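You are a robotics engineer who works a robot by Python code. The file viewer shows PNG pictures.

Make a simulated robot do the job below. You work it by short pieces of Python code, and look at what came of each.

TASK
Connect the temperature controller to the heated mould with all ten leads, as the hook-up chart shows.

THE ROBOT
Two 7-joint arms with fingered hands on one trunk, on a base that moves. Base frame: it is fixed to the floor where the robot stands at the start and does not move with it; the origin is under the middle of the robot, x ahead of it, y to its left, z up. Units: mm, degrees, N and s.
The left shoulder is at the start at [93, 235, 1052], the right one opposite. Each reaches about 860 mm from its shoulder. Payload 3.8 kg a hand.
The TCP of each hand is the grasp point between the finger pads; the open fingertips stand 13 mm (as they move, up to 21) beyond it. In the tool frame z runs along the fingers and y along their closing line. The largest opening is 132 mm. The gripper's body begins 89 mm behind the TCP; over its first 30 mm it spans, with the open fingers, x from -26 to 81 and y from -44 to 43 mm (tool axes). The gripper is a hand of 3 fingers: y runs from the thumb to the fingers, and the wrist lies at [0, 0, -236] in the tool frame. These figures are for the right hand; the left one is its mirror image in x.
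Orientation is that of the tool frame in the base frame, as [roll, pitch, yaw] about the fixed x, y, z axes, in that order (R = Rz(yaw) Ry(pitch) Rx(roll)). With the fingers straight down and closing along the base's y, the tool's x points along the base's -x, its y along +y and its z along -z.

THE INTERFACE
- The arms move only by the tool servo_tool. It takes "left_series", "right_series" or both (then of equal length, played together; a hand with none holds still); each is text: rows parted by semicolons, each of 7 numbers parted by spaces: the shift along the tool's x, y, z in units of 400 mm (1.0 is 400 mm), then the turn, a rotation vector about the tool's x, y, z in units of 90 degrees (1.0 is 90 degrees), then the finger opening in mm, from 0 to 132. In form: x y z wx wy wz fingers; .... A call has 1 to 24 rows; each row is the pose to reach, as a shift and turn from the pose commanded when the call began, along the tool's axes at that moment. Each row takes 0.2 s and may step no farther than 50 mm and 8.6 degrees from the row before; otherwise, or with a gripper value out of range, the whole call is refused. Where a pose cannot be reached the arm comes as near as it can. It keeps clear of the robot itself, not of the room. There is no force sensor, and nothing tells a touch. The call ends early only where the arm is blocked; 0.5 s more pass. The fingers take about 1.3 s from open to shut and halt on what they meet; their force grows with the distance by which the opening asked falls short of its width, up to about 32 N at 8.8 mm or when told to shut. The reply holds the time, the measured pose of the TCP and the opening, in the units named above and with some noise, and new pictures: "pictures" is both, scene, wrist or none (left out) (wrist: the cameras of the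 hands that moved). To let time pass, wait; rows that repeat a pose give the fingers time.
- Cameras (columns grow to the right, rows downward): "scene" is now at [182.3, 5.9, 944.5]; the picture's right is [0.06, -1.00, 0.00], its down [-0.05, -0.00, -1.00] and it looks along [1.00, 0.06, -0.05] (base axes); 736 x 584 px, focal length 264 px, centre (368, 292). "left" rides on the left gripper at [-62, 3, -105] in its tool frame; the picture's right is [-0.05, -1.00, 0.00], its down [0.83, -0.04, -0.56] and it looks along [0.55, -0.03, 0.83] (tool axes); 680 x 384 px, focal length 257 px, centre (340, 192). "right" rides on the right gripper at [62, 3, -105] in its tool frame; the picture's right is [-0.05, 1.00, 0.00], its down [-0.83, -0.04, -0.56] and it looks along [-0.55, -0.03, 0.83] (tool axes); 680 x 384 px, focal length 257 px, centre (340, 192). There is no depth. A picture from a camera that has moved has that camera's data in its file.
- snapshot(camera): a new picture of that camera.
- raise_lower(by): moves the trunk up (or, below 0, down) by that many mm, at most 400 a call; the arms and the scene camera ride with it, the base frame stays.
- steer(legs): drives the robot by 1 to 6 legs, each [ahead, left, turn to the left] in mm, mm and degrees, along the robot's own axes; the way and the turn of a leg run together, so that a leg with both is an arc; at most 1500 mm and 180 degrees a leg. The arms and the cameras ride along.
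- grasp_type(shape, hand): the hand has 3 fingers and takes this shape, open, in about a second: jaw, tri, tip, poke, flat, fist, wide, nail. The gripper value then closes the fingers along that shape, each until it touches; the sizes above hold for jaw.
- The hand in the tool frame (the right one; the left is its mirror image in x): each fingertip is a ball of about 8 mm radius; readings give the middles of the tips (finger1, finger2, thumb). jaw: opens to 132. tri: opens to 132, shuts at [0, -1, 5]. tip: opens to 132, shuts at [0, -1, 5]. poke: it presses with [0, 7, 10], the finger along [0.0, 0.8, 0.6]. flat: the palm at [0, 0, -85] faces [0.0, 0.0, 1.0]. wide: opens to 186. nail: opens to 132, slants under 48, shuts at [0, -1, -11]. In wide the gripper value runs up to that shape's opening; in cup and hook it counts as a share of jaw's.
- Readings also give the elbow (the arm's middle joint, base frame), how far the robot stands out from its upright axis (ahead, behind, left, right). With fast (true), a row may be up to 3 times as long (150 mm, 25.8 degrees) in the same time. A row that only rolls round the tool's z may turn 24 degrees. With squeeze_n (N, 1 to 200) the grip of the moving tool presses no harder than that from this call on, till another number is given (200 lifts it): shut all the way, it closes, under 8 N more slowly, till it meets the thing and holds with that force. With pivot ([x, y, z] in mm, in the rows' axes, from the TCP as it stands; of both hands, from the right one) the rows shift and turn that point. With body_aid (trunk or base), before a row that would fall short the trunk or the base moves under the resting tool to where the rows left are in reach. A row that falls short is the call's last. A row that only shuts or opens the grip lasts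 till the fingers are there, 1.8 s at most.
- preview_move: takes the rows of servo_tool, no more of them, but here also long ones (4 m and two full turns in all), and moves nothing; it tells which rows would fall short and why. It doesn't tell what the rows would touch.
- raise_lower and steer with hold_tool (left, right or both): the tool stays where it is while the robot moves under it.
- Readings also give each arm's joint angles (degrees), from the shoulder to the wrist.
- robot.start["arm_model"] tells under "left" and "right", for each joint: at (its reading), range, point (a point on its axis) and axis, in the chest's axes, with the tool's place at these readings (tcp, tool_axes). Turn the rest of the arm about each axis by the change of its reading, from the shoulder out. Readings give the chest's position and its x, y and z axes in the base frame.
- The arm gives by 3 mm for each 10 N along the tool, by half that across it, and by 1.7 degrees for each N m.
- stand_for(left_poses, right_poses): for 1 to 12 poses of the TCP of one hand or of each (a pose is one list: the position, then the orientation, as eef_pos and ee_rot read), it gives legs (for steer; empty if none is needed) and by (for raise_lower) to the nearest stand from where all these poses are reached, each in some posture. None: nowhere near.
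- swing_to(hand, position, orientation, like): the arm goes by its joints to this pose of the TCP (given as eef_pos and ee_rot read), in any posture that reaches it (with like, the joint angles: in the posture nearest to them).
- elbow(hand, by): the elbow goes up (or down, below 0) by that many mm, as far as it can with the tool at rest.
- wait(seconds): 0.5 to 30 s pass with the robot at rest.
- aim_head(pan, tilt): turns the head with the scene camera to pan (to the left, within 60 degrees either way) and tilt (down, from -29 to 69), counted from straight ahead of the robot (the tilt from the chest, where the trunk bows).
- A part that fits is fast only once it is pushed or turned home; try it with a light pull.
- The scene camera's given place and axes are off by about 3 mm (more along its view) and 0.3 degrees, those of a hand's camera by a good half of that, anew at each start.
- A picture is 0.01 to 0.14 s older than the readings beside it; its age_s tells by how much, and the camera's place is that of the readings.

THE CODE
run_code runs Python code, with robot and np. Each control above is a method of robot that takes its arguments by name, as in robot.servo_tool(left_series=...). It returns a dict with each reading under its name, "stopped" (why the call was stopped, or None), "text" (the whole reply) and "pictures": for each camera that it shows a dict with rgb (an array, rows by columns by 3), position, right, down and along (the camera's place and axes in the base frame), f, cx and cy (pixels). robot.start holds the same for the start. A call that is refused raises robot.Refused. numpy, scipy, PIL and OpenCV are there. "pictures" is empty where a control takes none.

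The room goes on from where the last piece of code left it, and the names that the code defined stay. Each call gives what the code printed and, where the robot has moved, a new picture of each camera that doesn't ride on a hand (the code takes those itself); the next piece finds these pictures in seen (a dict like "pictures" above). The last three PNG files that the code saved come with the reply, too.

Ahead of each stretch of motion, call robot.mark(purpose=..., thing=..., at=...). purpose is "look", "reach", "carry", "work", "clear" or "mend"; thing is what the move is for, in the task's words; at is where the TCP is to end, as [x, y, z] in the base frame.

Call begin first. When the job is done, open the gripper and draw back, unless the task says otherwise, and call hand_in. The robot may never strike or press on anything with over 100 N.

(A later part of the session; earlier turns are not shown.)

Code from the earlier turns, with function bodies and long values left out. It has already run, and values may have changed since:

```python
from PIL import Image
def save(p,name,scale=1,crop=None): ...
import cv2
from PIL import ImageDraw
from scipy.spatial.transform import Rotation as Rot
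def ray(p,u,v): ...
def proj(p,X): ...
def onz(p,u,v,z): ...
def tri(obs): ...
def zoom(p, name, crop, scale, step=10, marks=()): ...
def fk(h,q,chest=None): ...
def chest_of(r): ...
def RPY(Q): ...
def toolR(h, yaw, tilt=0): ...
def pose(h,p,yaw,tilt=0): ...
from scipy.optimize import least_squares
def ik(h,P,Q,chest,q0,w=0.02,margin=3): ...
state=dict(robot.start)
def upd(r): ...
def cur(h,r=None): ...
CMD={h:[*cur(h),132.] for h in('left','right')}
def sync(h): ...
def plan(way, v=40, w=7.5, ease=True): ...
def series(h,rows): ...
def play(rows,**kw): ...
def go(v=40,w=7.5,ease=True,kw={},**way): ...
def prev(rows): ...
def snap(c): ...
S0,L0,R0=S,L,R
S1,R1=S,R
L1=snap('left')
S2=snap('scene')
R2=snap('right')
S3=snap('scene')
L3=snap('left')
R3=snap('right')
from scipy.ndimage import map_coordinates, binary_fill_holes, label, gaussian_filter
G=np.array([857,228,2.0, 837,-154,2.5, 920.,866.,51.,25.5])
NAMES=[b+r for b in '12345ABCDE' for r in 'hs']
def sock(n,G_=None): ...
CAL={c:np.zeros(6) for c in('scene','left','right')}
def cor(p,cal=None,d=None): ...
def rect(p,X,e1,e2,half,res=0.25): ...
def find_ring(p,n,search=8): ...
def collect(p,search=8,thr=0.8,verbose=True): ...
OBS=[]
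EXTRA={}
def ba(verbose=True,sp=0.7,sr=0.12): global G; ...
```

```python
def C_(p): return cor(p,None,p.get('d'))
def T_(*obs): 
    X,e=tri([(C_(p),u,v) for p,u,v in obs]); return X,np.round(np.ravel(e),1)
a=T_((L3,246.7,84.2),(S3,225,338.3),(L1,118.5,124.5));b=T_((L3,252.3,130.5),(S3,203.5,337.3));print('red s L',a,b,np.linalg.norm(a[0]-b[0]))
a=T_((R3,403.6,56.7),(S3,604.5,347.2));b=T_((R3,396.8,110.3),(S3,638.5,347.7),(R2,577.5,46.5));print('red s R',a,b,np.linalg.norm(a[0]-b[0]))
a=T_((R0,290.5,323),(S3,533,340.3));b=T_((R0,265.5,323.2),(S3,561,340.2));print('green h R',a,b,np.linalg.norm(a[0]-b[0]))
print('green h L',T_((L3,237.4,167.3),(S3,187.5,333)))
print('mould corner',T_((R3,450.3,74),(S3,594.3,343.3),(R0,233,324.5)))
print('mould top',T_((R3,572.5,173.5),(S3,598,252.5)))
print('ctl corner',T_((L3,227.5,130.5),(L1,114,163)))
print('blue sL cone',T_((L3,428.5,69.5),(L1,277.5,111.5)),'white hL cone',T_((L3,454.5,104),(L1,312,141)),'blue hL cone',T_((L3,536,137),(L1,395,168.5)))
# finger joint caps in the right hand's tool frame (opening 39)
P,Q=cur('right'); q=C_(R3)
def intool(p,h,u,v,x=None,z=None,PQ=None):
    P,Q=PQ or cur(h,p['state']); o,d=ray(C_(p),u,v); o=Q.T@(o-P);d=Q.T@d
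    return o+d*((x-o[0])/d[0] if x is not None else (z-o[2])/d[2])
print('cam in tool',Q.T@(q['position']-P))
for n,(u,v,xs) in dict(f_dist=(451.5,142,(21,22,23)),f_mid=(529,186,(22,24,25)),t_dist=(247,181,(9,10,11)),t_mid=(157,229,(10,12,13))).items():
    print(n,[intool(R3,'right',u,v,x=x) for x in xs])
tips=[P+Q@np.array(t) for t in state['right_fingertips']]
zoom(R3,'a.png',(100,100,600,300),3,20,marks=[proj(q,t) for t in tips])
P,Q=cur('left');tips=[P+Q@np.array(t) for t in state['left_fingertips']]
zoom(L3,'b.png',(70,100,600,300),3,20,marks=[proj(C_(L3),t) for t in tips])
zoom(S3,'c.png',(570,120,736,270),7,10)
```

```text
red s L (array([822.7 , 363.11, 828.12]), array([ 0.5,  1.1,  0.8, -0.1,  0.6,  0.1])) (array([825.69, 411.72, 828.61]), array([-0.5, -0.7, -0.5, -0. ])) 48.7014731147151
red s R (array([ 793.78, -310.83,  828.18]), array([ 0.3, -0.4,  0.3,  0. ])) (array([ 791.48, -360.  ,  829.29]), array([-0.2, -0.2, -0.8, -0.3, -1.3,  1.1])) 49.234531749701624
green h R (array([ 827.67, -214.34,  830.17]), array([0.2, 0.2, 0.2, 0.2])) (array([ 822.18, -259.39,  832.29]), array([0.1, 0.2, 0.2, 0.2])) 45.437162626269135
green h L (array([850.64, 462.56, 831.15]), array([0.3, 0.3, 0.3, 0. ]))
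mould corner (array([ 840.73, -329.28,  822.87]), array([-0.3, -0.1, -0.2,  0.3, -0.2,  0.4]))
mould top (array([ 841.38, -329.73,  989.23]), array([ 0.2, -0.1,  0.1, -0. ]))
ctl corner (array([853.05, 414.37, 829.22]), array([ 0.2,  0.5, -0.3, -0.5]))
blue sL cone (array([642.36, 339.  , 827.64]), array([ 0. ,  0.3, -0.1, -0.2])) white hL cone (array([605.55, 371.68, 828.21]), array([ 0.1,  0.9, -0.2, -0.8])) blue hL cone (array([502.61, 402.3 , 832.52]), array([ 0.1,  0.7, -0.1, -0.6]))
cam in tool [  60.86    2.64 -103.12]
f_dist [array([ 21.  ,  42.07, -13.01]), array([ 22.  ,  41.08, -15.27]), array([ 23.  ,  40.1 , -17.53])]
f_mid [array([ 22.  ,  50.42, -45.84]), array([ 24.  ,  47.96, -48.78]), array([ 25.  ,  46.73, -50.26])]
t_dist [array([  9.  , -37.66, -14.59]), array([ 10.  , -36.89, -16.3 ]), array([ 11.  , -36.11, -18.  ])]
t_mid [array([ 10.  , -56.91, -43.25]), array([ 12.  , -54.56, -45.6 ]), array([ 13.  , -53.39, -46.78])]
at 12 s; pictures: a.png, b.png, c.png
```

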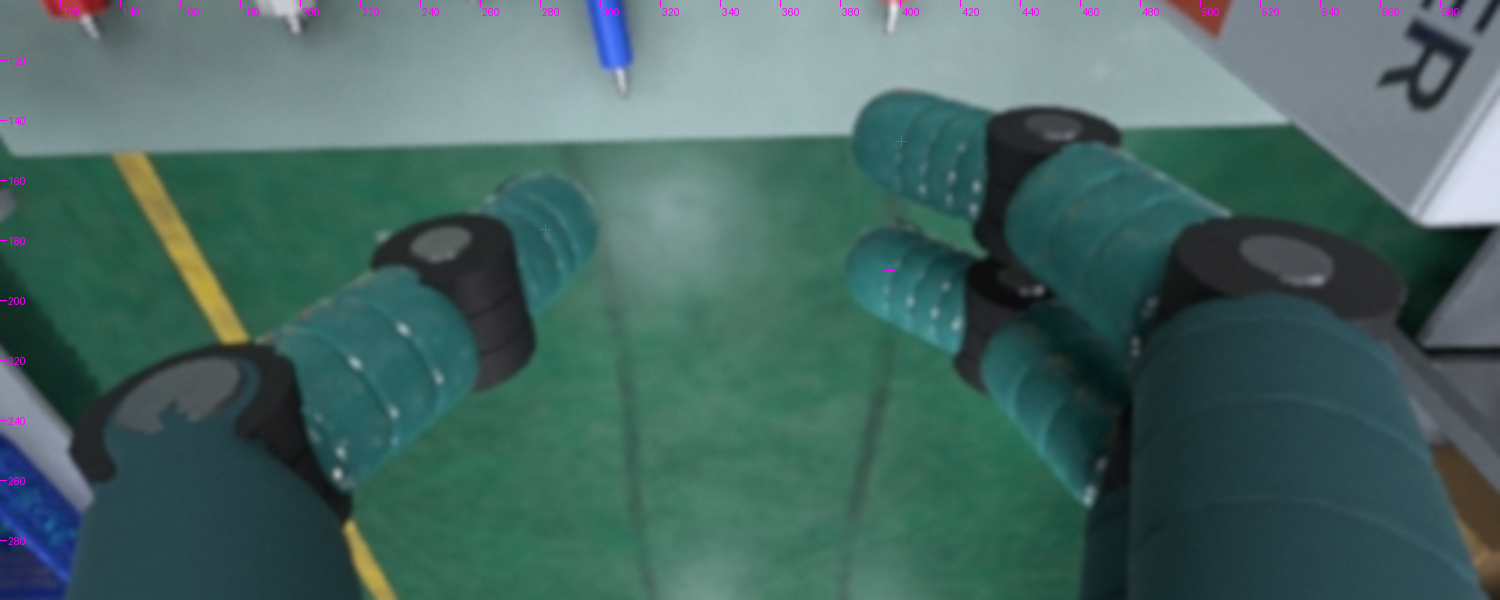

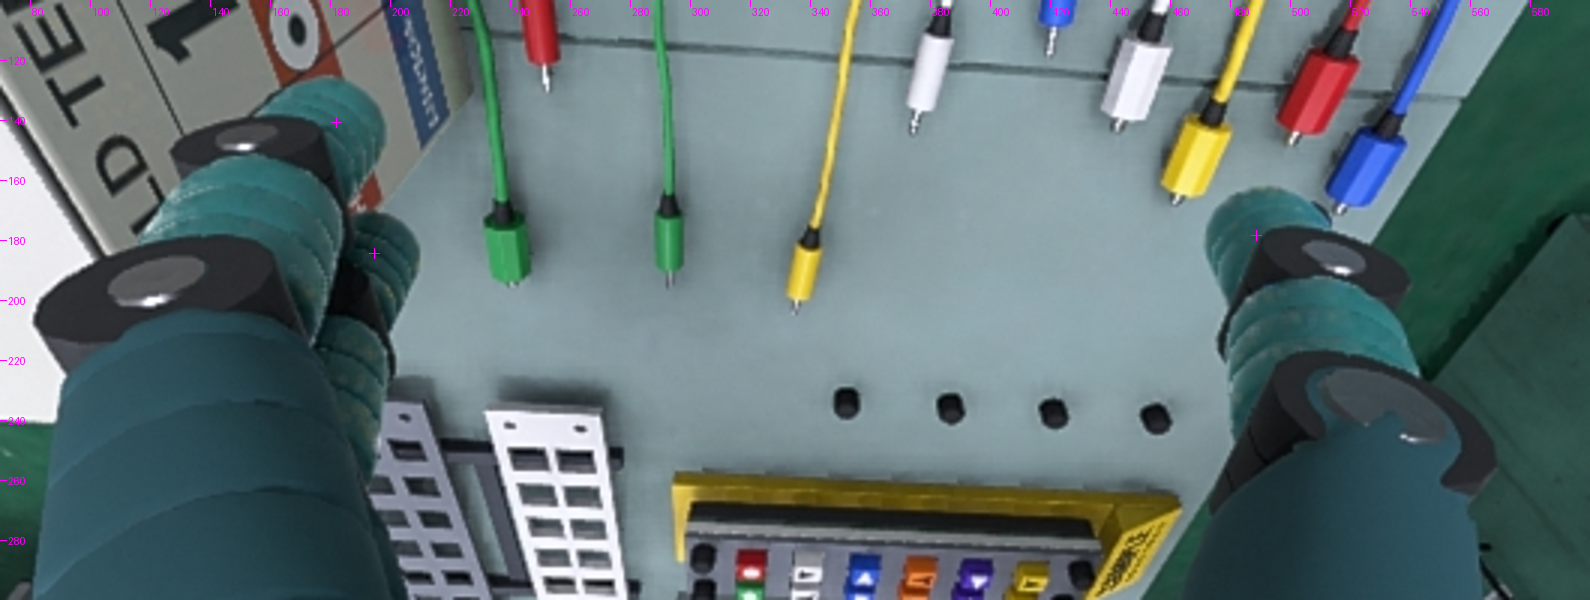

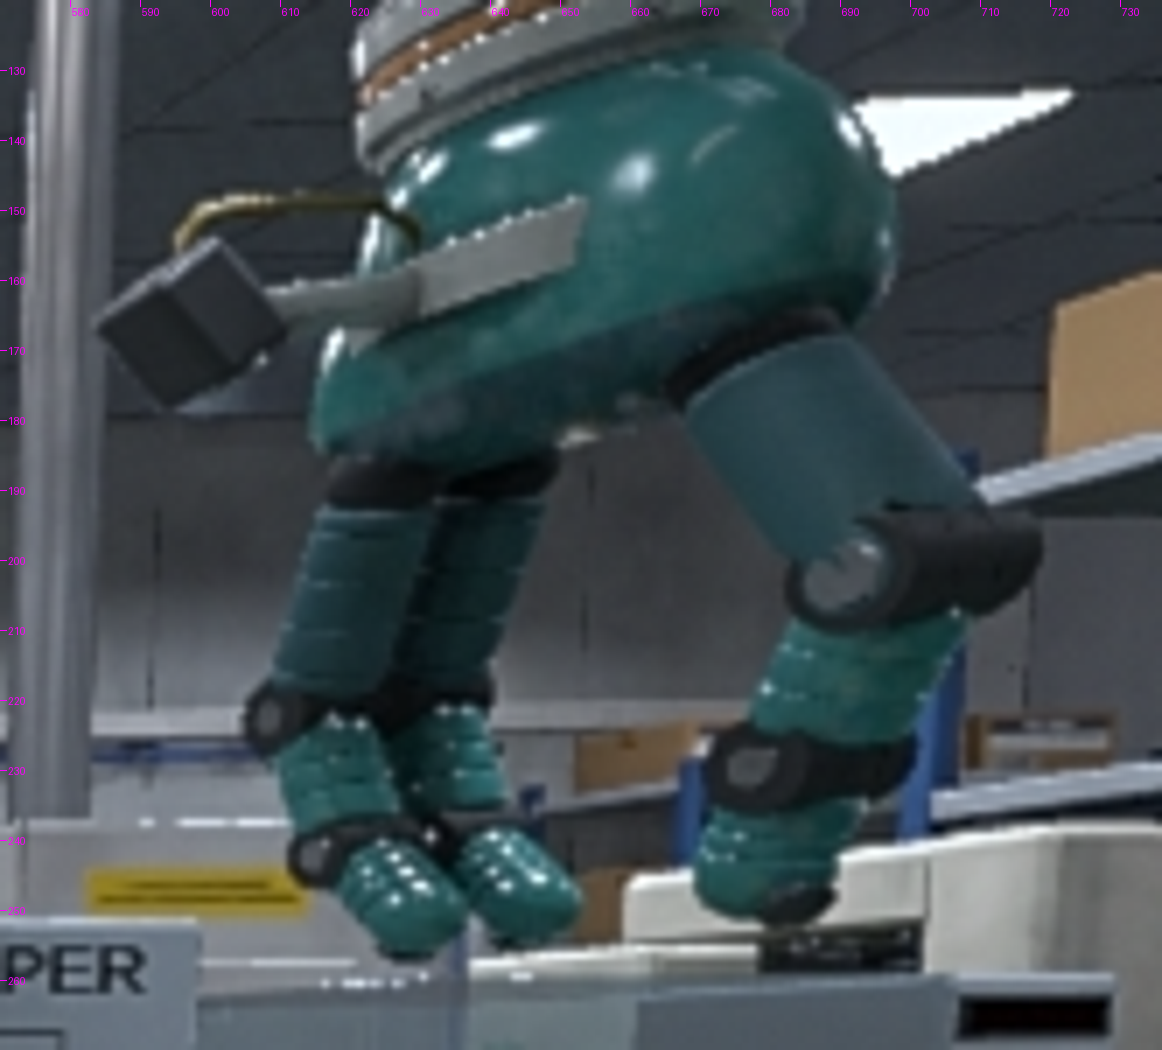

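```python
from scipy.spatial import ConvexHull
from scipy.optimize import minimize
ZT=823.0
DIM={'s':dict(L=29.,r=5.5,pin=13.,rp=1.5,cl=9.,c0=3.5,c1=2.2,n=20),'h':dict(L=29.,r=9.2,pin=13.,rp=2.,cl=9.,c0=4.5,c1=3.2,n=6)}
def axes_of(yaw,pit=0.):
    y,t=np.radians(yaw),np.radians(pit); f=np.array([np.cos(y)*np.cos(t),np.sin(y)*np.cos(t),np.sin(t)]); l=np.array([-np.sin(y),np.cos(y),0]); return f,l,np.cross(f,l)
def parts(F,yaw,pit,roll,D):
    # F: middle of the body's front face
    f,l,u=axes_of(yaw,pit)
    def ring(s,r,n,ph=0):
        a=np.arange(n)*2*np.pi/n+np.radians(ph); return F+f*s+r*(np.outer(np.cos(a),l)+np.outer(np.sin(a),u))
    return dict(body=np.r_[ring(0,D['r'],D['n'],roll),ring(-D['L'],D['r'],D['n'],roll)],
                cone=np.r_[ring(-D['L'],D['c0'],12),ring(-D['L']-D['cl'],D['c1'],12)],
                pin=np.r_[ring(0,D['rp'],12),ring(D['pin']-.8,D['rp'],12),ring(D['pin'],D['rp']*.5,12)])
def hull(q,X):
    uv=proj(q,X); return cv2.convexHull(uv.astype(np.float32),returnPoints=True)[:,0,:].astype(float)
def samples(H,ds=0.7):
    A=H;B=np.roll(H,-1,0);Ln=np.linalg.norm(B-A,axis=1);k=Ln>1e-6;A,B,Ln=A[k],B[k],Ln[k]
    c=np.r_[0,np.cumsum(Ln)];N=max(12,int(c[-1]/ds));s=(np.arange(N)+.5)*c[-1]/N;i=np.searchsorted(c,s)-1
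    T=(B-A)/Ln[:,None];return A[i]+T[i]*(s-c[i])[:,None],np.c_[T[i,1],-T[i,0]],c[-1]/N
def inside(H,P):
    A=H;B=np.roll(H,-1,0);cr=(B-A)[None,:,0]*(P[:,None,1]-A[None,:,1])-(B-A)[None,:,1]*(P[:,None,0]-A[None,:,0])
    return (cr>=0).all(1)|(cr<=0).all(1)
def grads(p,sig=0.7):
    key='g%.1f'%sig
    if key not in p:
        im=np.sqrt(p['rgb'].astype(np.float32)*255); m=im.mean(-1,keepdims=True); im=0.6*m+1.6*(im-m)
        p[key]=[gaussian_filter(im,(sig,sig,0),order=o) for o in((0,1,0),(1,0,0))]
    return p[key]
def edge(p,P,N,sig):
    gx,gy=grads(p,sig); u=P[:,0]-.5;v=P[:,1]-.5;h,w=gx.shape[:2]
    ok=(u>0)&(v>0)&(u<w-1)&(v<h-1);u=np.clip(u,1,w-2.01);v=np.clip(v,1,h-2.01)
    u0=int(u.min())-3;v0=int(v.min())-3;u0=max(u0,0);v0=max(v0,0);sl=(slice(v0,int(v.max())+5),slice(u0,int(u.max())+5))
    e=0
    for k in range(3):
        e=e+(map_coordinates(gx[sl][...,k],[v-v0,u-u0],order=2)*N[:,0]+map_coordinates(gy[sl][...,k],[v-v0,u-u0],order=2)*N[:,1])**2
    return np.sqrt(e)*ok
def outline(q,F,yaw,pit,roll,D,ds=0.7):
    pr=parts(F,yaw,pit,roll,D);Hs={k:hull(q,v) for k,v in pr.items()};o=[]
    for k in pr:
        P,N,w=samples(Hs[k],ds)
        if k!='body': m=~inside(Hs['body'],P);P,N=P[m],N[m]
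        o.append((P,N,np.full(len(P),w)))
    return [np.concatenate(x) for x in zip(*o)]
def score(views,F,yaw,pit,roll,D,sig=0.7):
    s=0
    for p,q in views:
        P,N,w=outline(q,F,yaw,pit,roll,D); e=edge(p,P,N,sig); s+=(np.sqrt(e)*w).sum()/w.sum()*(0.6 if p['cam']=='scene' else 1)
    return s
def overlay(p,plugs,scale=8,half=36,q=None,extra=(),ctr=None):
    q=q or C_(p); F,yaw,pit,roll,D=plugs[0]; c=proj(q,F-axes_of(yaw,pit)[0]*13) if ctr is None else ctr
    hx,hy=(half,half) if np.isscalar(half) else half
    cr=(int(c[0])-hx,int(c[1])-hy,int(c[0])+hx,int(c[1])+hy); im=zoom(p,None,cr,scale,10,marks=extra); d=ImageDraw.Draw(im)
    for pl in plugs:
        for u,v in outline(q,*pl,ds=1.2)[0]:
            x=(u-cr[0])*scale;y=(v-cr[1])*scale;d.ellipse([x-1,y-1,x+1,y+1],fill=(255,0,255))
    return im
def sheet(ims,name,cols=3):
    w=max(i.width for i in ims);h=max(i.height for i in ims);rows=-(-len(ims)//cols)
    o=Image.new('RGB',(w*min(cols,len(ims)),h*rows))
    for k,i in enumerate(ims): o.paste(i,(w*(k%cols),h*(k//cols)))
    o.save(name)
def fitplug(pics,kind,F,yaw,free=('x','y','yaw'),pit=0,roll=0,sigs=(1.6,0.7),D=None,step=None):
    D=dict(D or DIM[kind]); views=[(p,C_(p)) for p in pics]
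    val=dict(x=F[0],y=F[1],z=F[2],yaw=yaw,pit=pit,roll=roll,**D)
    stp=dict(x=1.5,y=1.5,z=1.,yaw=3,pit=2,roll=8,L=1,r=.4,pin=1,rp=.2,cl=1,c0=.3,c1=.3)
    def un(x):
        v=dict(val);v.update(zip(free,x));return np.array([v['x'],v['y'],v['z']]),v['yaw'],v['pit'],v['roll'],{k:v[k] for k in D}
    x=np.array([val[k] for k in free],float)
    for i,sg in enumerate(sigs):
        sim=np.r_[[x],x+np.diag([stp[k] for k in free])*(1 if i==0 else .4)]
        r=minimize(lambda x:-score(views,*un(x),sig=sg),x,method='Nelder-Mead',options=dict(initial_simplex=sim,xatol=.03,fatol=1e-4,maxfev=900));x=r.x
    return un(x),-r.fun
import time;t0=time.time();ims=[]
for nm,pics,k,F,yw in [('red sL',[L3,S3],'s',(825,400,828.4),86.5),('red sR',[R3,S3],'s',(792,-348,828.4),-92.7),('blue sL',[L3,L1],'s',(642,377,828.4),90),('yel hL',[L3,L1],'h',(570,440,831),90),('red hL',[L3,L1],'h',(538,412,831),90)]:
    f,s=fitplug(pics,k,F,yw,free=('x','y','z','yaw'),sigs=(2.5,1.4))
    f,s=fitplug(pics,k,f[0],f[1],free=('x','y','z','yaw','L','r','pin','cl')+(('roll',) if k=='h' else ()),sigs=(1.0,0.7))
    print(nm,f[0],np.round(f[1:4],1),{a:round(b,1) for a,b in f[4].items()},round(s,2)); ims.append(overlay(pics[0],[f],6,36))
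sheet(ims,'a.png');print(time.time()-t0)
```

```text
red sL [824.68 399.38 828.3 ] [86.8  0.   0. ] {'L': np.float64(26.2), 'r': np.float64(5.5), 'pin': np.float64(9.2), 'rp': 1.5, 'cl': np.float64(10.6), 'c0': 3.5, 'c1': 2.2, 'n': 20} 9.95
red sR [ 792.51 -348.59  827.69] [-91.8   0.    0. ] {'L': np.float64(26.5), 'r': np.float64(5.3), 'pin': np.float64(1.7), 'rp': 1.5, 'cl': np.float64(14.7), 'c0': 3.5, 'c1': 2.2, 'n': 20} 10.01
blue sL [639.79 376.13 827.6 ] [94.1  0.   0. ] {'L': np.float64(27.0), 'r': np.float64(5.7), 'pin': np.float64(9.3), 'rp': 1.5, 'cl': np.float64(10.6), 'c0': 3.5, 'c1': 2.2, 'n': 20} 12.0
yel hL [571.95 439.68 830.62] [88.8  0.  47.2] {'L': np.float64(25.4), 'r': np.float64(8.8), 'pin': np.float64(4.1), 'rp': 2.0, 'cl': np.float64(9.8), 'c0': 4.5, 'c1': 3.2, 'n': 6} 12.96
red hL [536.44 410.19 830.45] [89.1  0.  -8.8] {'L': np.float64(26.8), 'r': np.float64(8.7), 'pin': np.float64(2.6), 'rp': 2.0, 'cl': np.float64(9.1), 'c0': 4.5, 'c1': 3.2, 'n': 6} 12.83
22.66281485557556
at 12 s; pictures: a.png
```

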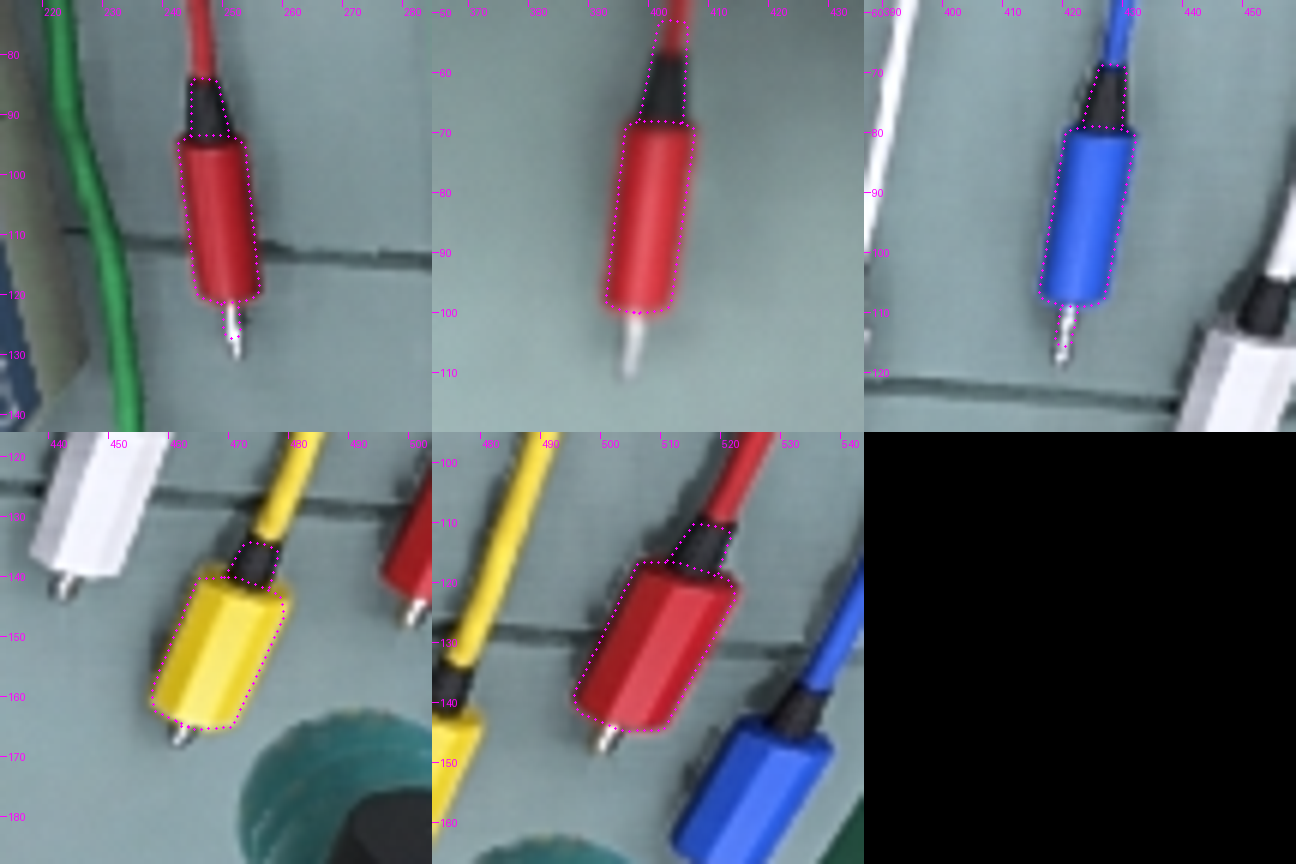

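```python
DIM['s'].update(L=27.,r=5.5,pin=12.,cl=10.);DIM['h'].update(L=27.,r=9.,pin=9.5,cl=10.)
def onplane(p,u,v,n='Ch'):
    X,nrm,_=sock(n);o,d=ray(C_(p),u,v);return o+d*((X-o)@nrm)/(d@nrm)
print('ctl edges',onplane(S3,208.5,258,'3h'),onplane(S3,210.5,333,'3h'),onplane(S3,372,256,'3h'),'mould',onplane(S3,408.5,254),onplane(S3,598,253))
def intool_y(p,h,u,v,y):
    P,Q=cur(h,p['state']); o,d=ray(C_(p),u,v); o=Q.T@(o-P);d=Q.T@d; return o+d*(y-o[1])/d[1]
for u,v in[(584,166.4),(601,154),(611,166),(595,178.6),(595,158),(606,170)]: print((u,v),intool_y(S3,'right',u,v,-10),intool_y(S3,'right',u,v,16))
print('left open joints',intool(L3,'left',152.5,146,x=-22),intool(L3,'left',122,193,x=-24),intool(L3,'left',515,186,x=-10),intool(L3,'left',532,235,x=-12))
for nm,(u,v) in dict(fd=(425.5,203.5),fm=(440,163.5),td=(593,203.5),tm=(579,165),palmL=(450,110),palmR=(562,105)).items():
    print(nm,intool(S0,'right',u,v,x={'fd':22,'fm':24,'td':10,'tm':12}.get(nm,0),PQ=cur('right',robot.start)))
gl,s=fitplug([L3,S3],'h',(852,500,830.8),88,free=('x','y','yaw','roll'),sigs=(2,1,.7));print(gl[:4],s)
gr,s=fitplug([R0,S3],'h',(823.3,-250.5,830.8),-96,free=('x','y','yaw'),sigs=(1.2,.7));print(gr[:4],s)
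sheet([overlay(L3,[gl],8,28),overlay(S3,[gl],8,28),overlay(R0,[gr],8,28),overlay(S3,[gr],8,28)],'a.png',2)
# top view of the bench from the first right-hand picture
def topview(p,x0,x1,y0,y1,z,res=0.7):
    xs=np.arange(x1,x0,-res);ys=np.arange(y1,y0,-res);Y,X=np.meshgrid(ys,xs);q=C_(p)
    W=np.stack([X,Y,np.full_like(X,z)],-1).reshape(-1,3);uv=proj(q,W).reshape(*X.shape,2).astype(np.float32)
    uv[((W-q['position'])@q['along']<=1).reshape(X.shape)]=-9
    im=Image.fromarray(cv2.remap(p['rgb'],uv[...,0]-.5,uv[...,1]-.5,cv2.INTER_CUBIC));d=ImageDraw.Draw(im)
    for x in range(int(x0//50+1)*50,int(x1),50): d.line([0,(x1-x)/res,10,(x1-x)/res],fill=(255,0,255));d.text((12,(x1-x)/res-5),str(x),fill=(255,0,255))
    for y in range(int(y0//50+1)*50,int(y1),50): d.line([(y1-y)/res,0,(y1-y)/res,10],fill=(255,0,255));d.text(((y1-y)/res+2,10),str(y),fill=(255,0,255))
    return im
topview(R0,440,870,-400,540,825.5).save('b.png'); topview(L1,440,870,0,620,827).save('c.png')
```

```text
ctl edges [854.37 414.77 985.87] [854.4  416.01 830.99] [847.08  79.64 986.67] mould [845.75   9.79 989.8 ] [ 839.08 -327.91  988.13]
(584, 166.4) [  98.68  -10.   -117.51] [  79.49   16.   -126.14]
(601, 154) [  75.73  -10.   -131.52] [  55.01   16.   -141.1 ]
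(611, 166) [  63.6   -10.   -113.93] [  42.07   16.   -122.32]
(595, 178.6) [ 85.18 -10.   -99.39] [  65.09   16.   -106.81]
(595, 158) [  83.78  -10.   -127.1 ] [  63.59   16.   -136.38]
(606, 170) [  70.32  -10.   -109.32] [  49.24   16.   -117.41]
left open joints [-22.    67.39 -22.56] [-24.    55.21 -54.33] [-10.   -70.69 -18.68] [-12.   -56.64 -50.34]
fd [ 22.    71.57 -16.91]
fm [ 24.    60.6  -47.84]
td [ 10.   -68.13 -17.31]
tm [ 12.   -54.45 -48.21]
palmL [  -0.     47.68 -103.61]
palmR [   0.    -46.78 -103.72]
(array([855.34, 498.73, 830.8 ]), np.float64(82.24467569876012), 0, np.float64(9.43834010536908)) 8.284890352727299
(array([ 826.14, -251.04,  830.8 ]), np.float64(-87.17901460729504), 0, 0) 7.688671944260181
at 12 s; pictures: a.png, b.png, c.png
```

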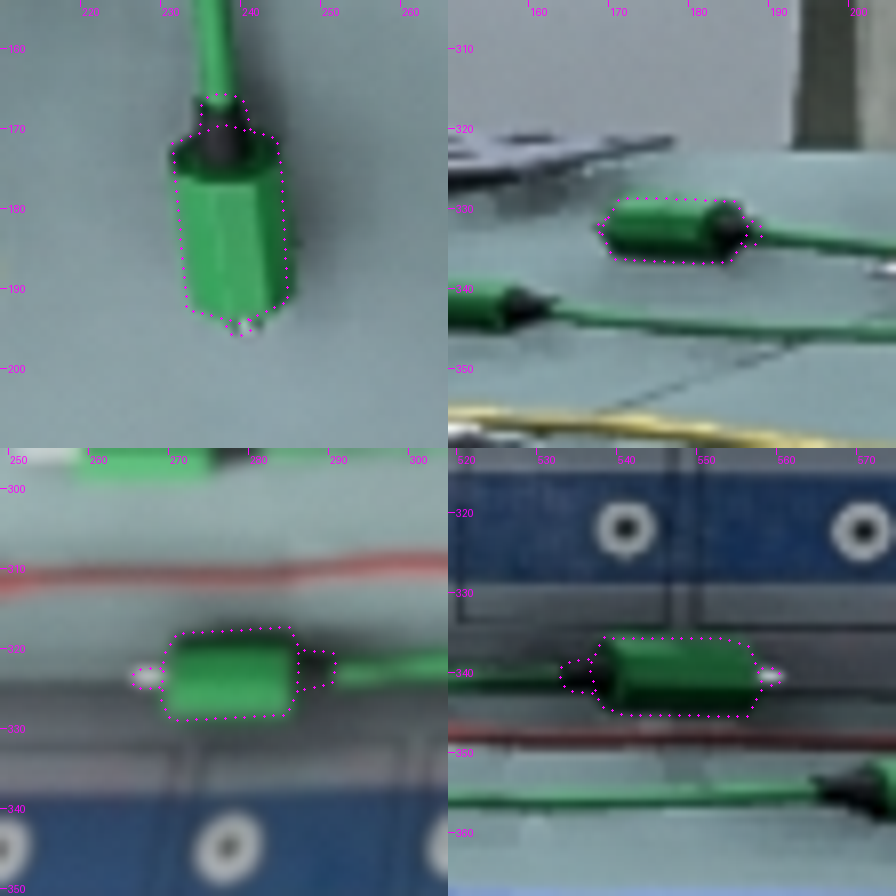

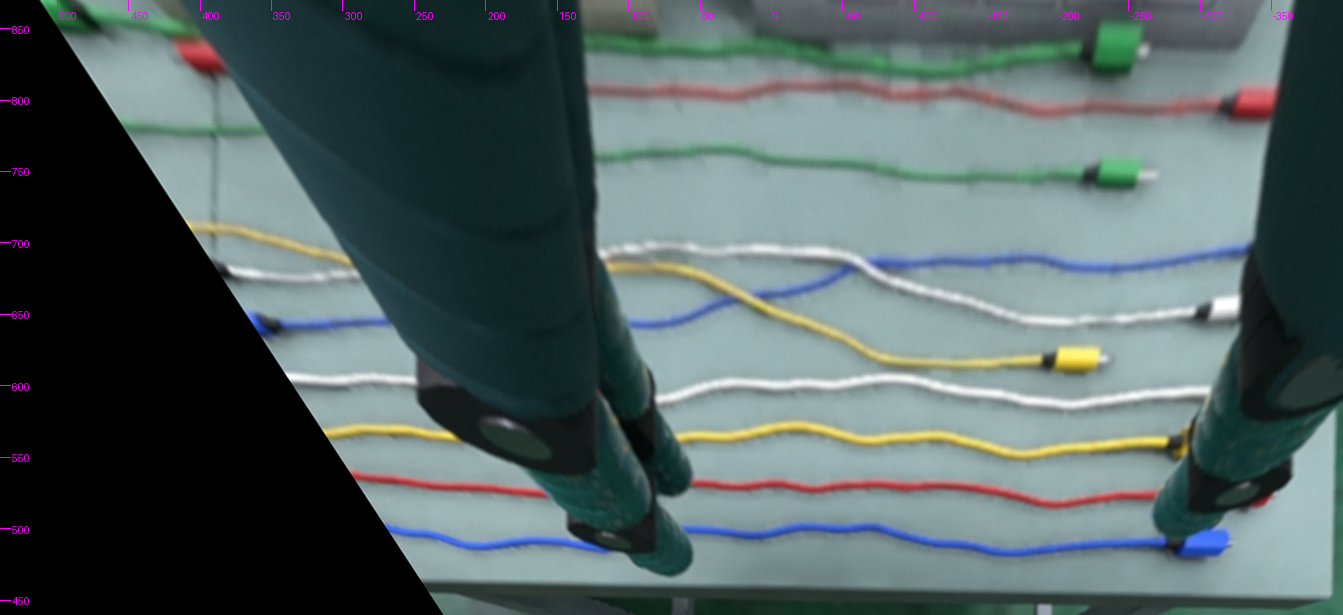

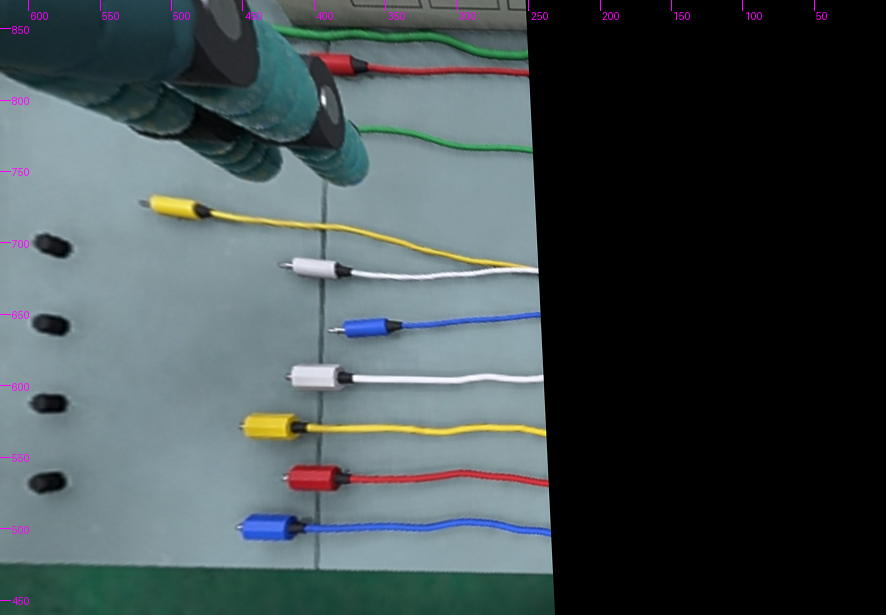

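```python
_toolR0=toolR
def toolR(h,yaw,tilt=0,roll=0):
    # roll>0: the wrist leans to the thumb's side
    return _toolR0(h,yaw,tilt)@Rot.from_euler('x',-roll,degrees=True).as_matrix()
def hand_spheres(h,w):
    a=(w-39)/93.; S=[]
    def chain(x,pts,rs):
        for (p,r),(q,s) in zip(list(zip(pts,rs))[:-1],list(zip(pts,rs))[1:]):
            for t in np.linspace(0,1,5): S.append((x,p[0]+(q[0]-p[0])*t,p[1]+(q[1]-p[1])*t,r+(s-r)*t))
    for x in(-12,12): chain(x,[(w/2+8,5),(41+29*a,-15-3*a),(49+10*a,-47-2*a),(27,-88)],[8,10,12,13])
    chain(0,[(-w/2-9,4),(-37-32*a,-16-2*a),(-55-2*a,-45-4*a),(-27,-88)],[9,10.5,13,14])
    for y in(-22,0,22): S+= [(0,y,-112,28),(0,y*.8,-135,30)]
    S+=[(0,0,-170,40),(0,0,-205,40),(0,0,-236,45),(72,3,-118,20),(45,3,-112,8)]
    S=np.array(S,float)
    if h=='left': S[:,0]*=-1
    return S
PLUGGED={}
def clearance(h,P,Q,w,skip=()):
    S=hand_spheres(h,w);W=P+S[:,:3]@Q.T;r=S[:,3];o={}
    o['table']=(W[:,2]-r-ZT).min()
    for nm,n,(l0,l1) in(('ctl','3h',(-173,163)),('mould','Ch',(-173,167))):
        X,nr,lf=sock(n);a=(W-X)@nr;b=(W-X)@lf
        d=np.c_[np.maximum(-a,a-200),np.maximum(l0-b,b-l1),W[:,2]-989]
        o[nm]=(np.linalg.norm(np.maximum(d,0),axis=1)+np.minimum(d.max(1),0)-r).min()
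    m=999
    for n in PLUGGED:
        if n in skip: continue
        X,nr,_=sock(n);t=np.clip((X-W)@nr,0,30);m=min(m,(np.linalg.norm(W-(X-np.outer(t,nr)),axis=1)-r-DIM[n[1]]['r']).min())
    o['plugs']=m
    return o
def check(rows,skip=()):
    for h,rw in rows.items():
        c=[clearance(h,*r,skip=skip) for r in rw]; print(h,'min clearance',{k:(round(min(x[k] for x in c),1),int(np.argmin([x[k] for x in c]))) for k in c[0]})
sync('left');sync('right');CMD['left'][2]=132;CMD['right'][2]=40
rows=plan({'left':[((790,462,950),toolR('left',80,2,2),50),((852,485,878),toolR('left',76,0,4),36)],
           'right':[((745,-262,930),toolR('right',-91,2),110),((752,-238,882),toolR('right',-91.2,0),132)]})
check(rows);prev(rows)
print(clearance('left',np.array([853.5,485,838]),toolR('left',76,0,4),34),clearance('right',np.array([757.5,-238,850]),toolR('right',-91.2),132))
```

```text
left min clearance {'table': (np.float64(40.1), 6), 'ctl': (np.float64(5.9), 6), 'mould': (np.float64(308.9), 0), 'plugs': (999, 0)}
right min clearance {'table': (np.float64(46.0), 6), 'ctl': (np.float64(242.0), 6), 'mould': (np.float64(6.8), 6), 'plugs': (999, 0)}
left hand would fall short: row 7 (row 7: the arm is stretched; short by 6.0 mm and 0.0 degrees; the last pose is in reach with the trunk moved by -50.0 mm; with body_aid the robot looks for a place from which the rows are in reach)
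left fingertips at the last pose, as now bent (base frame): [[920.0, 455.0, 879.0], [926.0, 478.0, 879.0], [778.0, 502.0, 870.0]]
right fingertips at the last pose, as now bent (base frame): [[778.0, -227.0, 877.0], [778.0, -251.0, 877.0], [722.0, -238.0, 878.0]]
{'table': np.float64(0.19607548161343402), 'ctl': np.float64(3.4082098826801364), 'mould': np.float64(386.56417520705236), 'plugs': 999} {'table': np.float64(14.0), 'ctl': np.float64(239.91981208214435), 'mould': np.float64(1.3268045977714742), 'plugs': 999}
at 12 s; pictures: scene
```

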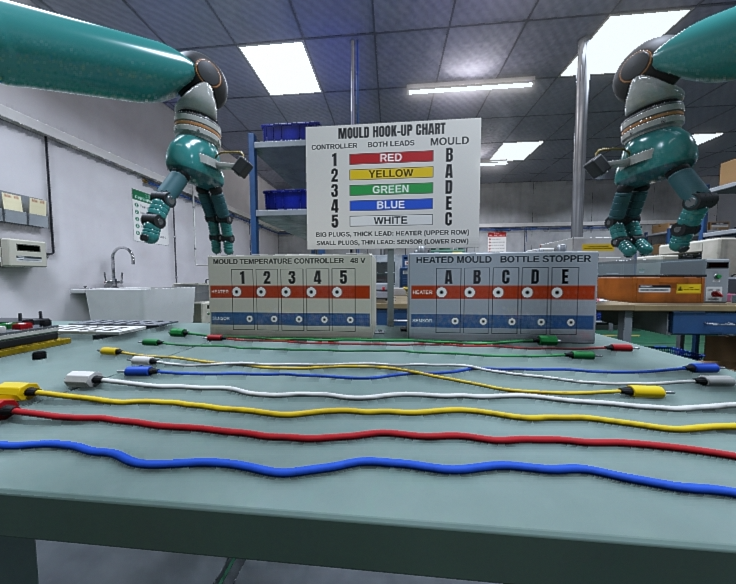

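```python
robot.mark(purpose='reach',thing='green heater lead, both plugs',at=[752,-238,882])
r=upd(robot.steer(legs=[[40,0,0]],hold_tool='both')); print(r['stopped'],state['robot x, y, heading'],state['left_eef_pos'],state['right_eef_pos'],state['chest position'])
sync('left');sync('right')
S4=snap('scene');L4=snap('left');R4=snap('right')
rows=plan({'left':[((790,462,950),toolR('left',80,2,2),50),((850,486,878),toolR('left',75,0,4),36)],
           'right':[((745,-262,930),toolR('right',-91,2),110),((751,-238,882),toolR('right',-91.2,0),132)]})
check(rows)
t=robot.preview_move(**{h+'_series':series(h,rw) for h,rw in rows.items()})['text'];print(t)
if 'every row is in reach' in t:
    play(rows)
    S5=snap('scene');L5=snap('left');R5=snap('right')
    save(L5,'l.png',2);save(R5,'r.png',2)
```

```text
None [193.4, 47.5, 0.2] [728.2, 350.2, 999.3] [734.6, -326.8, 989.5] [239.0, 49.4, 1049.6]
left min clearance {'table': (np.float64(40.1), 6), 'ctl': (np.float64(9.0), 6), 'mould': (np.float64(308.5), 0), 'plugs': (999, 0)}
right min clearance {'table': (np.float64(46.0), 6), 'ctl': (np.float64(242.3), 6), 'mould': (np.float64(7.8), 6), 'plugs': (999, 0)}
every row is in reach
left fingertips at the last pose, as now bent (base frame): [[918.0, 455.0, 879.0], [924.0, 478.0, 879.0], [777.0, 505.0, 869.0]]
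right fingertips at the last pose, as now bent (base frame): [[778.0, -227.0, 876.0], [778.0, -251.0, 876.0], [722.0, -238.0, 877.0]]
left rows 7 pos [847.6 485.6 878.6] err [-2.4 -0.4  0.6] rot err [ 0.05  0.19 -0.1 ] w 41.3 q [110.  70. -72.  49.  94. -91. -10.]
right rows 7 pos [ 750.1 -239.8  880.8] err [-0.9 -1.8 -1.2] rot err [-0.11 -0.3   0.3 ] w 124.6 q [109.  77. -70.  93.  97. -93.  43.]
at 15 s; pictures: scene, l.png, r.png
```

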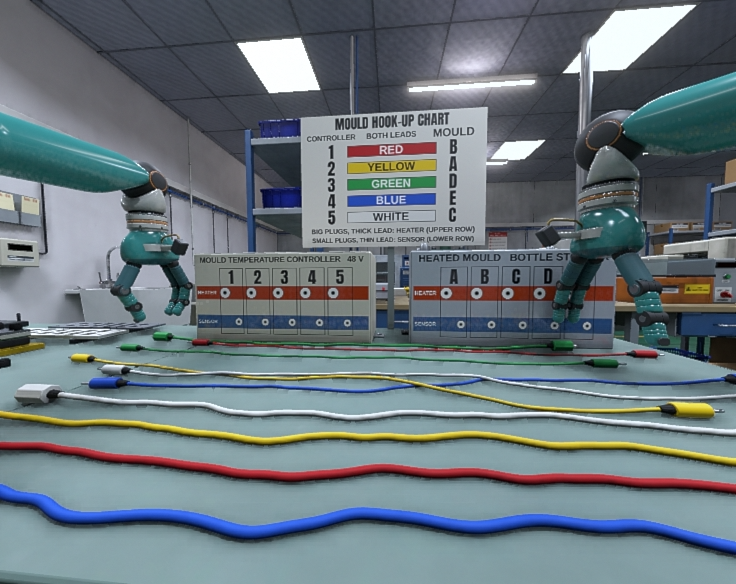

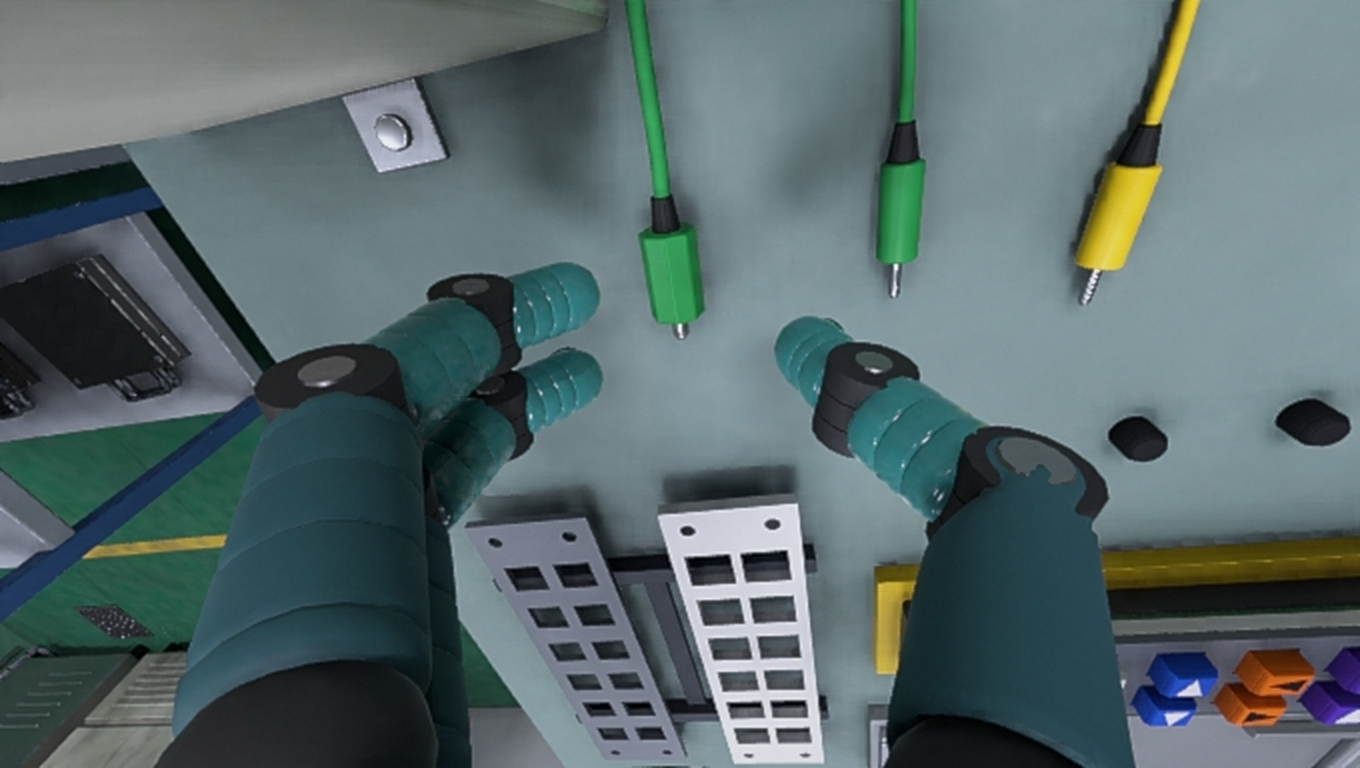

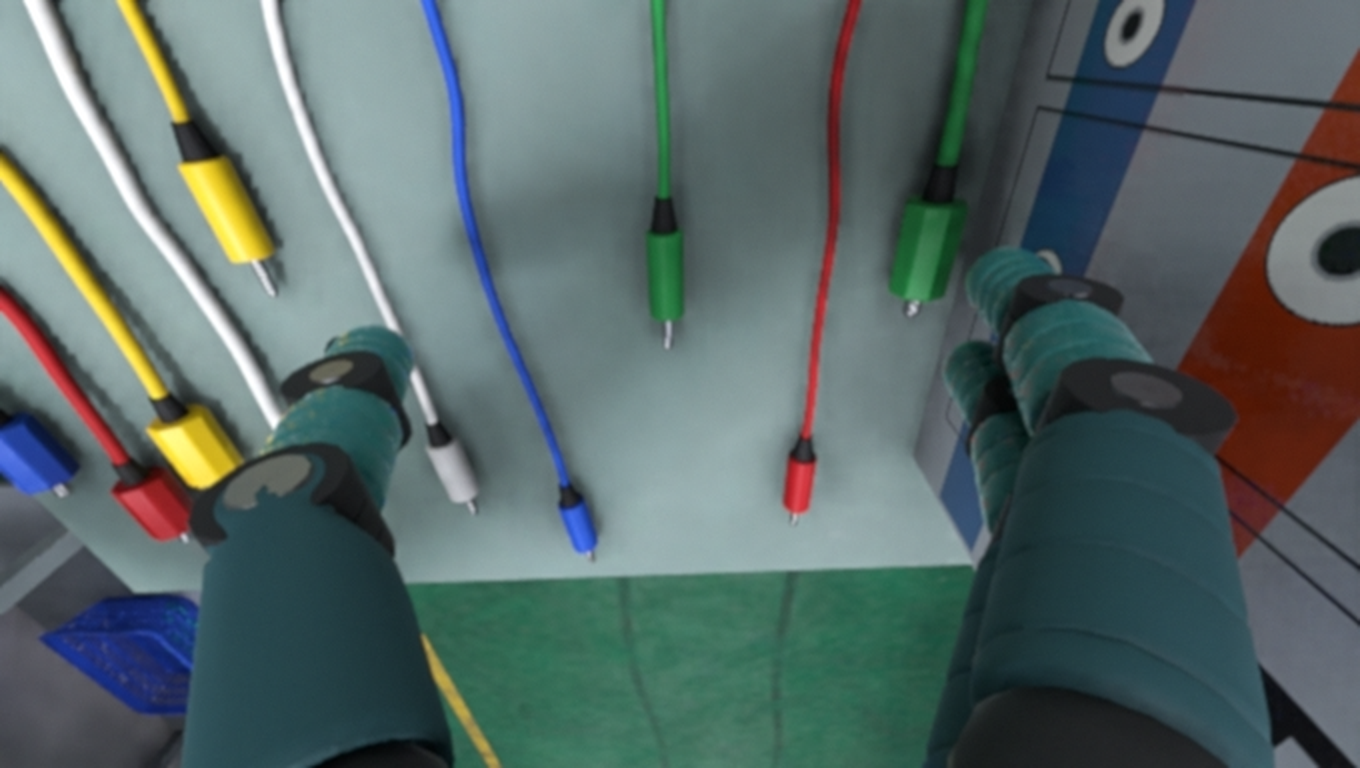

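```python
def camM(p):
    M=np.array([p['right'],p['down'],p['along']]).T;U,_,V=np.linalg.svd(M);return U@V
for p,h,s in((L0,'left',robot.start),(L3,'left',L3['state']),(L4,'left',L4['state']),(L1,'left',L1['state']),(R0,'right',robot.start),(R3,'right',R3['state']),(R4,'right',R4['state']),(R2,'right',R2['state'])):
    P,Q=cur(h,s);print(h,Q.T@(p['position']-P),Rot.from_matrix(Q.T@camM(p)).as_euler('xyz',degrees=True))
S6=snap('scene');L6=snap('left');R6=snap('right')
print(L5['position'],L6['position'],R5['position'],R6['position'],S5['position'],S6['position'])
for p in (S4,S6,L4,R4,R6):
    print(p['cam'],end=': '); OBS.append((p,collect(p,5)))
OBS.append((L6,{}));OBS.append((R2,{}))
zoom(L6,'a.png',(300,40,600,190),5,10);zoom(R6,'b.png',(300,70,540,280),5,10);zoom(S6,'c.png',(60,320,240,400),8,10)
```

```text
left [ -61.08    3.62 -103.4 ] [-33.88  -0.12 -92.95]
left [ -63.12    2.52 -104.93] [-33.62   0.16 -93.02]
left [ -63.02    2.52 -104.92] [-33.63   0.12 -93.03]
left [ -62.16    2.44 -104.12] [-33.7   -0.02 -92.98]
right [  60.52    3.6  -104.61] [-33.79  -0.    93.02]
right [  61.11    3.8  -104.76] [-33.81  -0.01  92.96]
right [  61.39    3.51 -103.88] [-33.75   0.02  92.93]
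right [  61.34    3.58 -104.48] [-33.7   -0.1   92.87]
[827.  428.6 982.3] [827.  428.6 982.3] [ 753.5 -177.1  985.3] [ 753.5 -177.1  985.3] [374.6  55.7 944.4] [374.6  55.7 944.4]
scene: 1h 0.96 [0. 0.]; 1s 0.97 [0.1 0. ]; 2h 0.96 [-0. -0.]; 2s 0.97 [-0.1  0. ]; 3h 0.97 [-0.1  0. ]; 3s 0.97 [-0. -0.]; 4h 0.97 [-0.2 -0. ]; 4s 0.97 [-0.2  0. ]; 5h 0.97 [-0.1  0. ]; 5s 0.98 [-0.1 -0.1]; Ah 0.98 [-0.2  0.1]; As 0.97 [-0.2 -0.1]; Bh 0.97 [-0.3  0. ]; Bs 0.97 [-0.3  0. ]; Ch 0.97 [-0.3  0. ]; Cs 0.98 [-0.3 -0.1]; Dh 0.97 [-0.3  0. ]; Ds 0.97 [-0.2  0.1]; Eh 0.98 [-0.2  0.1]; Es 0.97 [-0.2 -0. ]; 
scene: 1h 0.96 [0.1 0.2]; 1s 0.97 [0.1 0. ]; 2h 0.97 [0.1 0.2]; 2s 0.97 [ 0.1 -0. ]; 3h 0.97 [0.  0.1]; 3s 0.97 [0.1 0. ]; 4h 0.97 [-0.1  0.1]; 4s 0.97 [ 0.  -0.1]; 5h 0.97 [0.  0.1]; 5s 0.97 [-0.1  0. ]; Ah 0.97 [-0.1 -0. ]; As 0.97 [-0.1 -0. ]; Bh 0.97 [-0.3  0. ]; Bs 0.98 [-0.2 -0.1]; Ch 0.97 [-0.3  0. ]; Cs 0.97 [-0.2 -0.1]; Dh 0.97 [-0.3 -0. ]; Ds 0.96 [-0.2  0.2]; Es 0.98 [-0.2 -0.1]; 
left: 1h 0.96 [0.9 0.5]; 1s 0.96 [0.6 0.5]; 2h 0.96 [0.8 0.4]; 
right: Es 0.94 [-1.3  0.7]; 
right:
at 15 s; pictures: a.png, b.png, c.png
```

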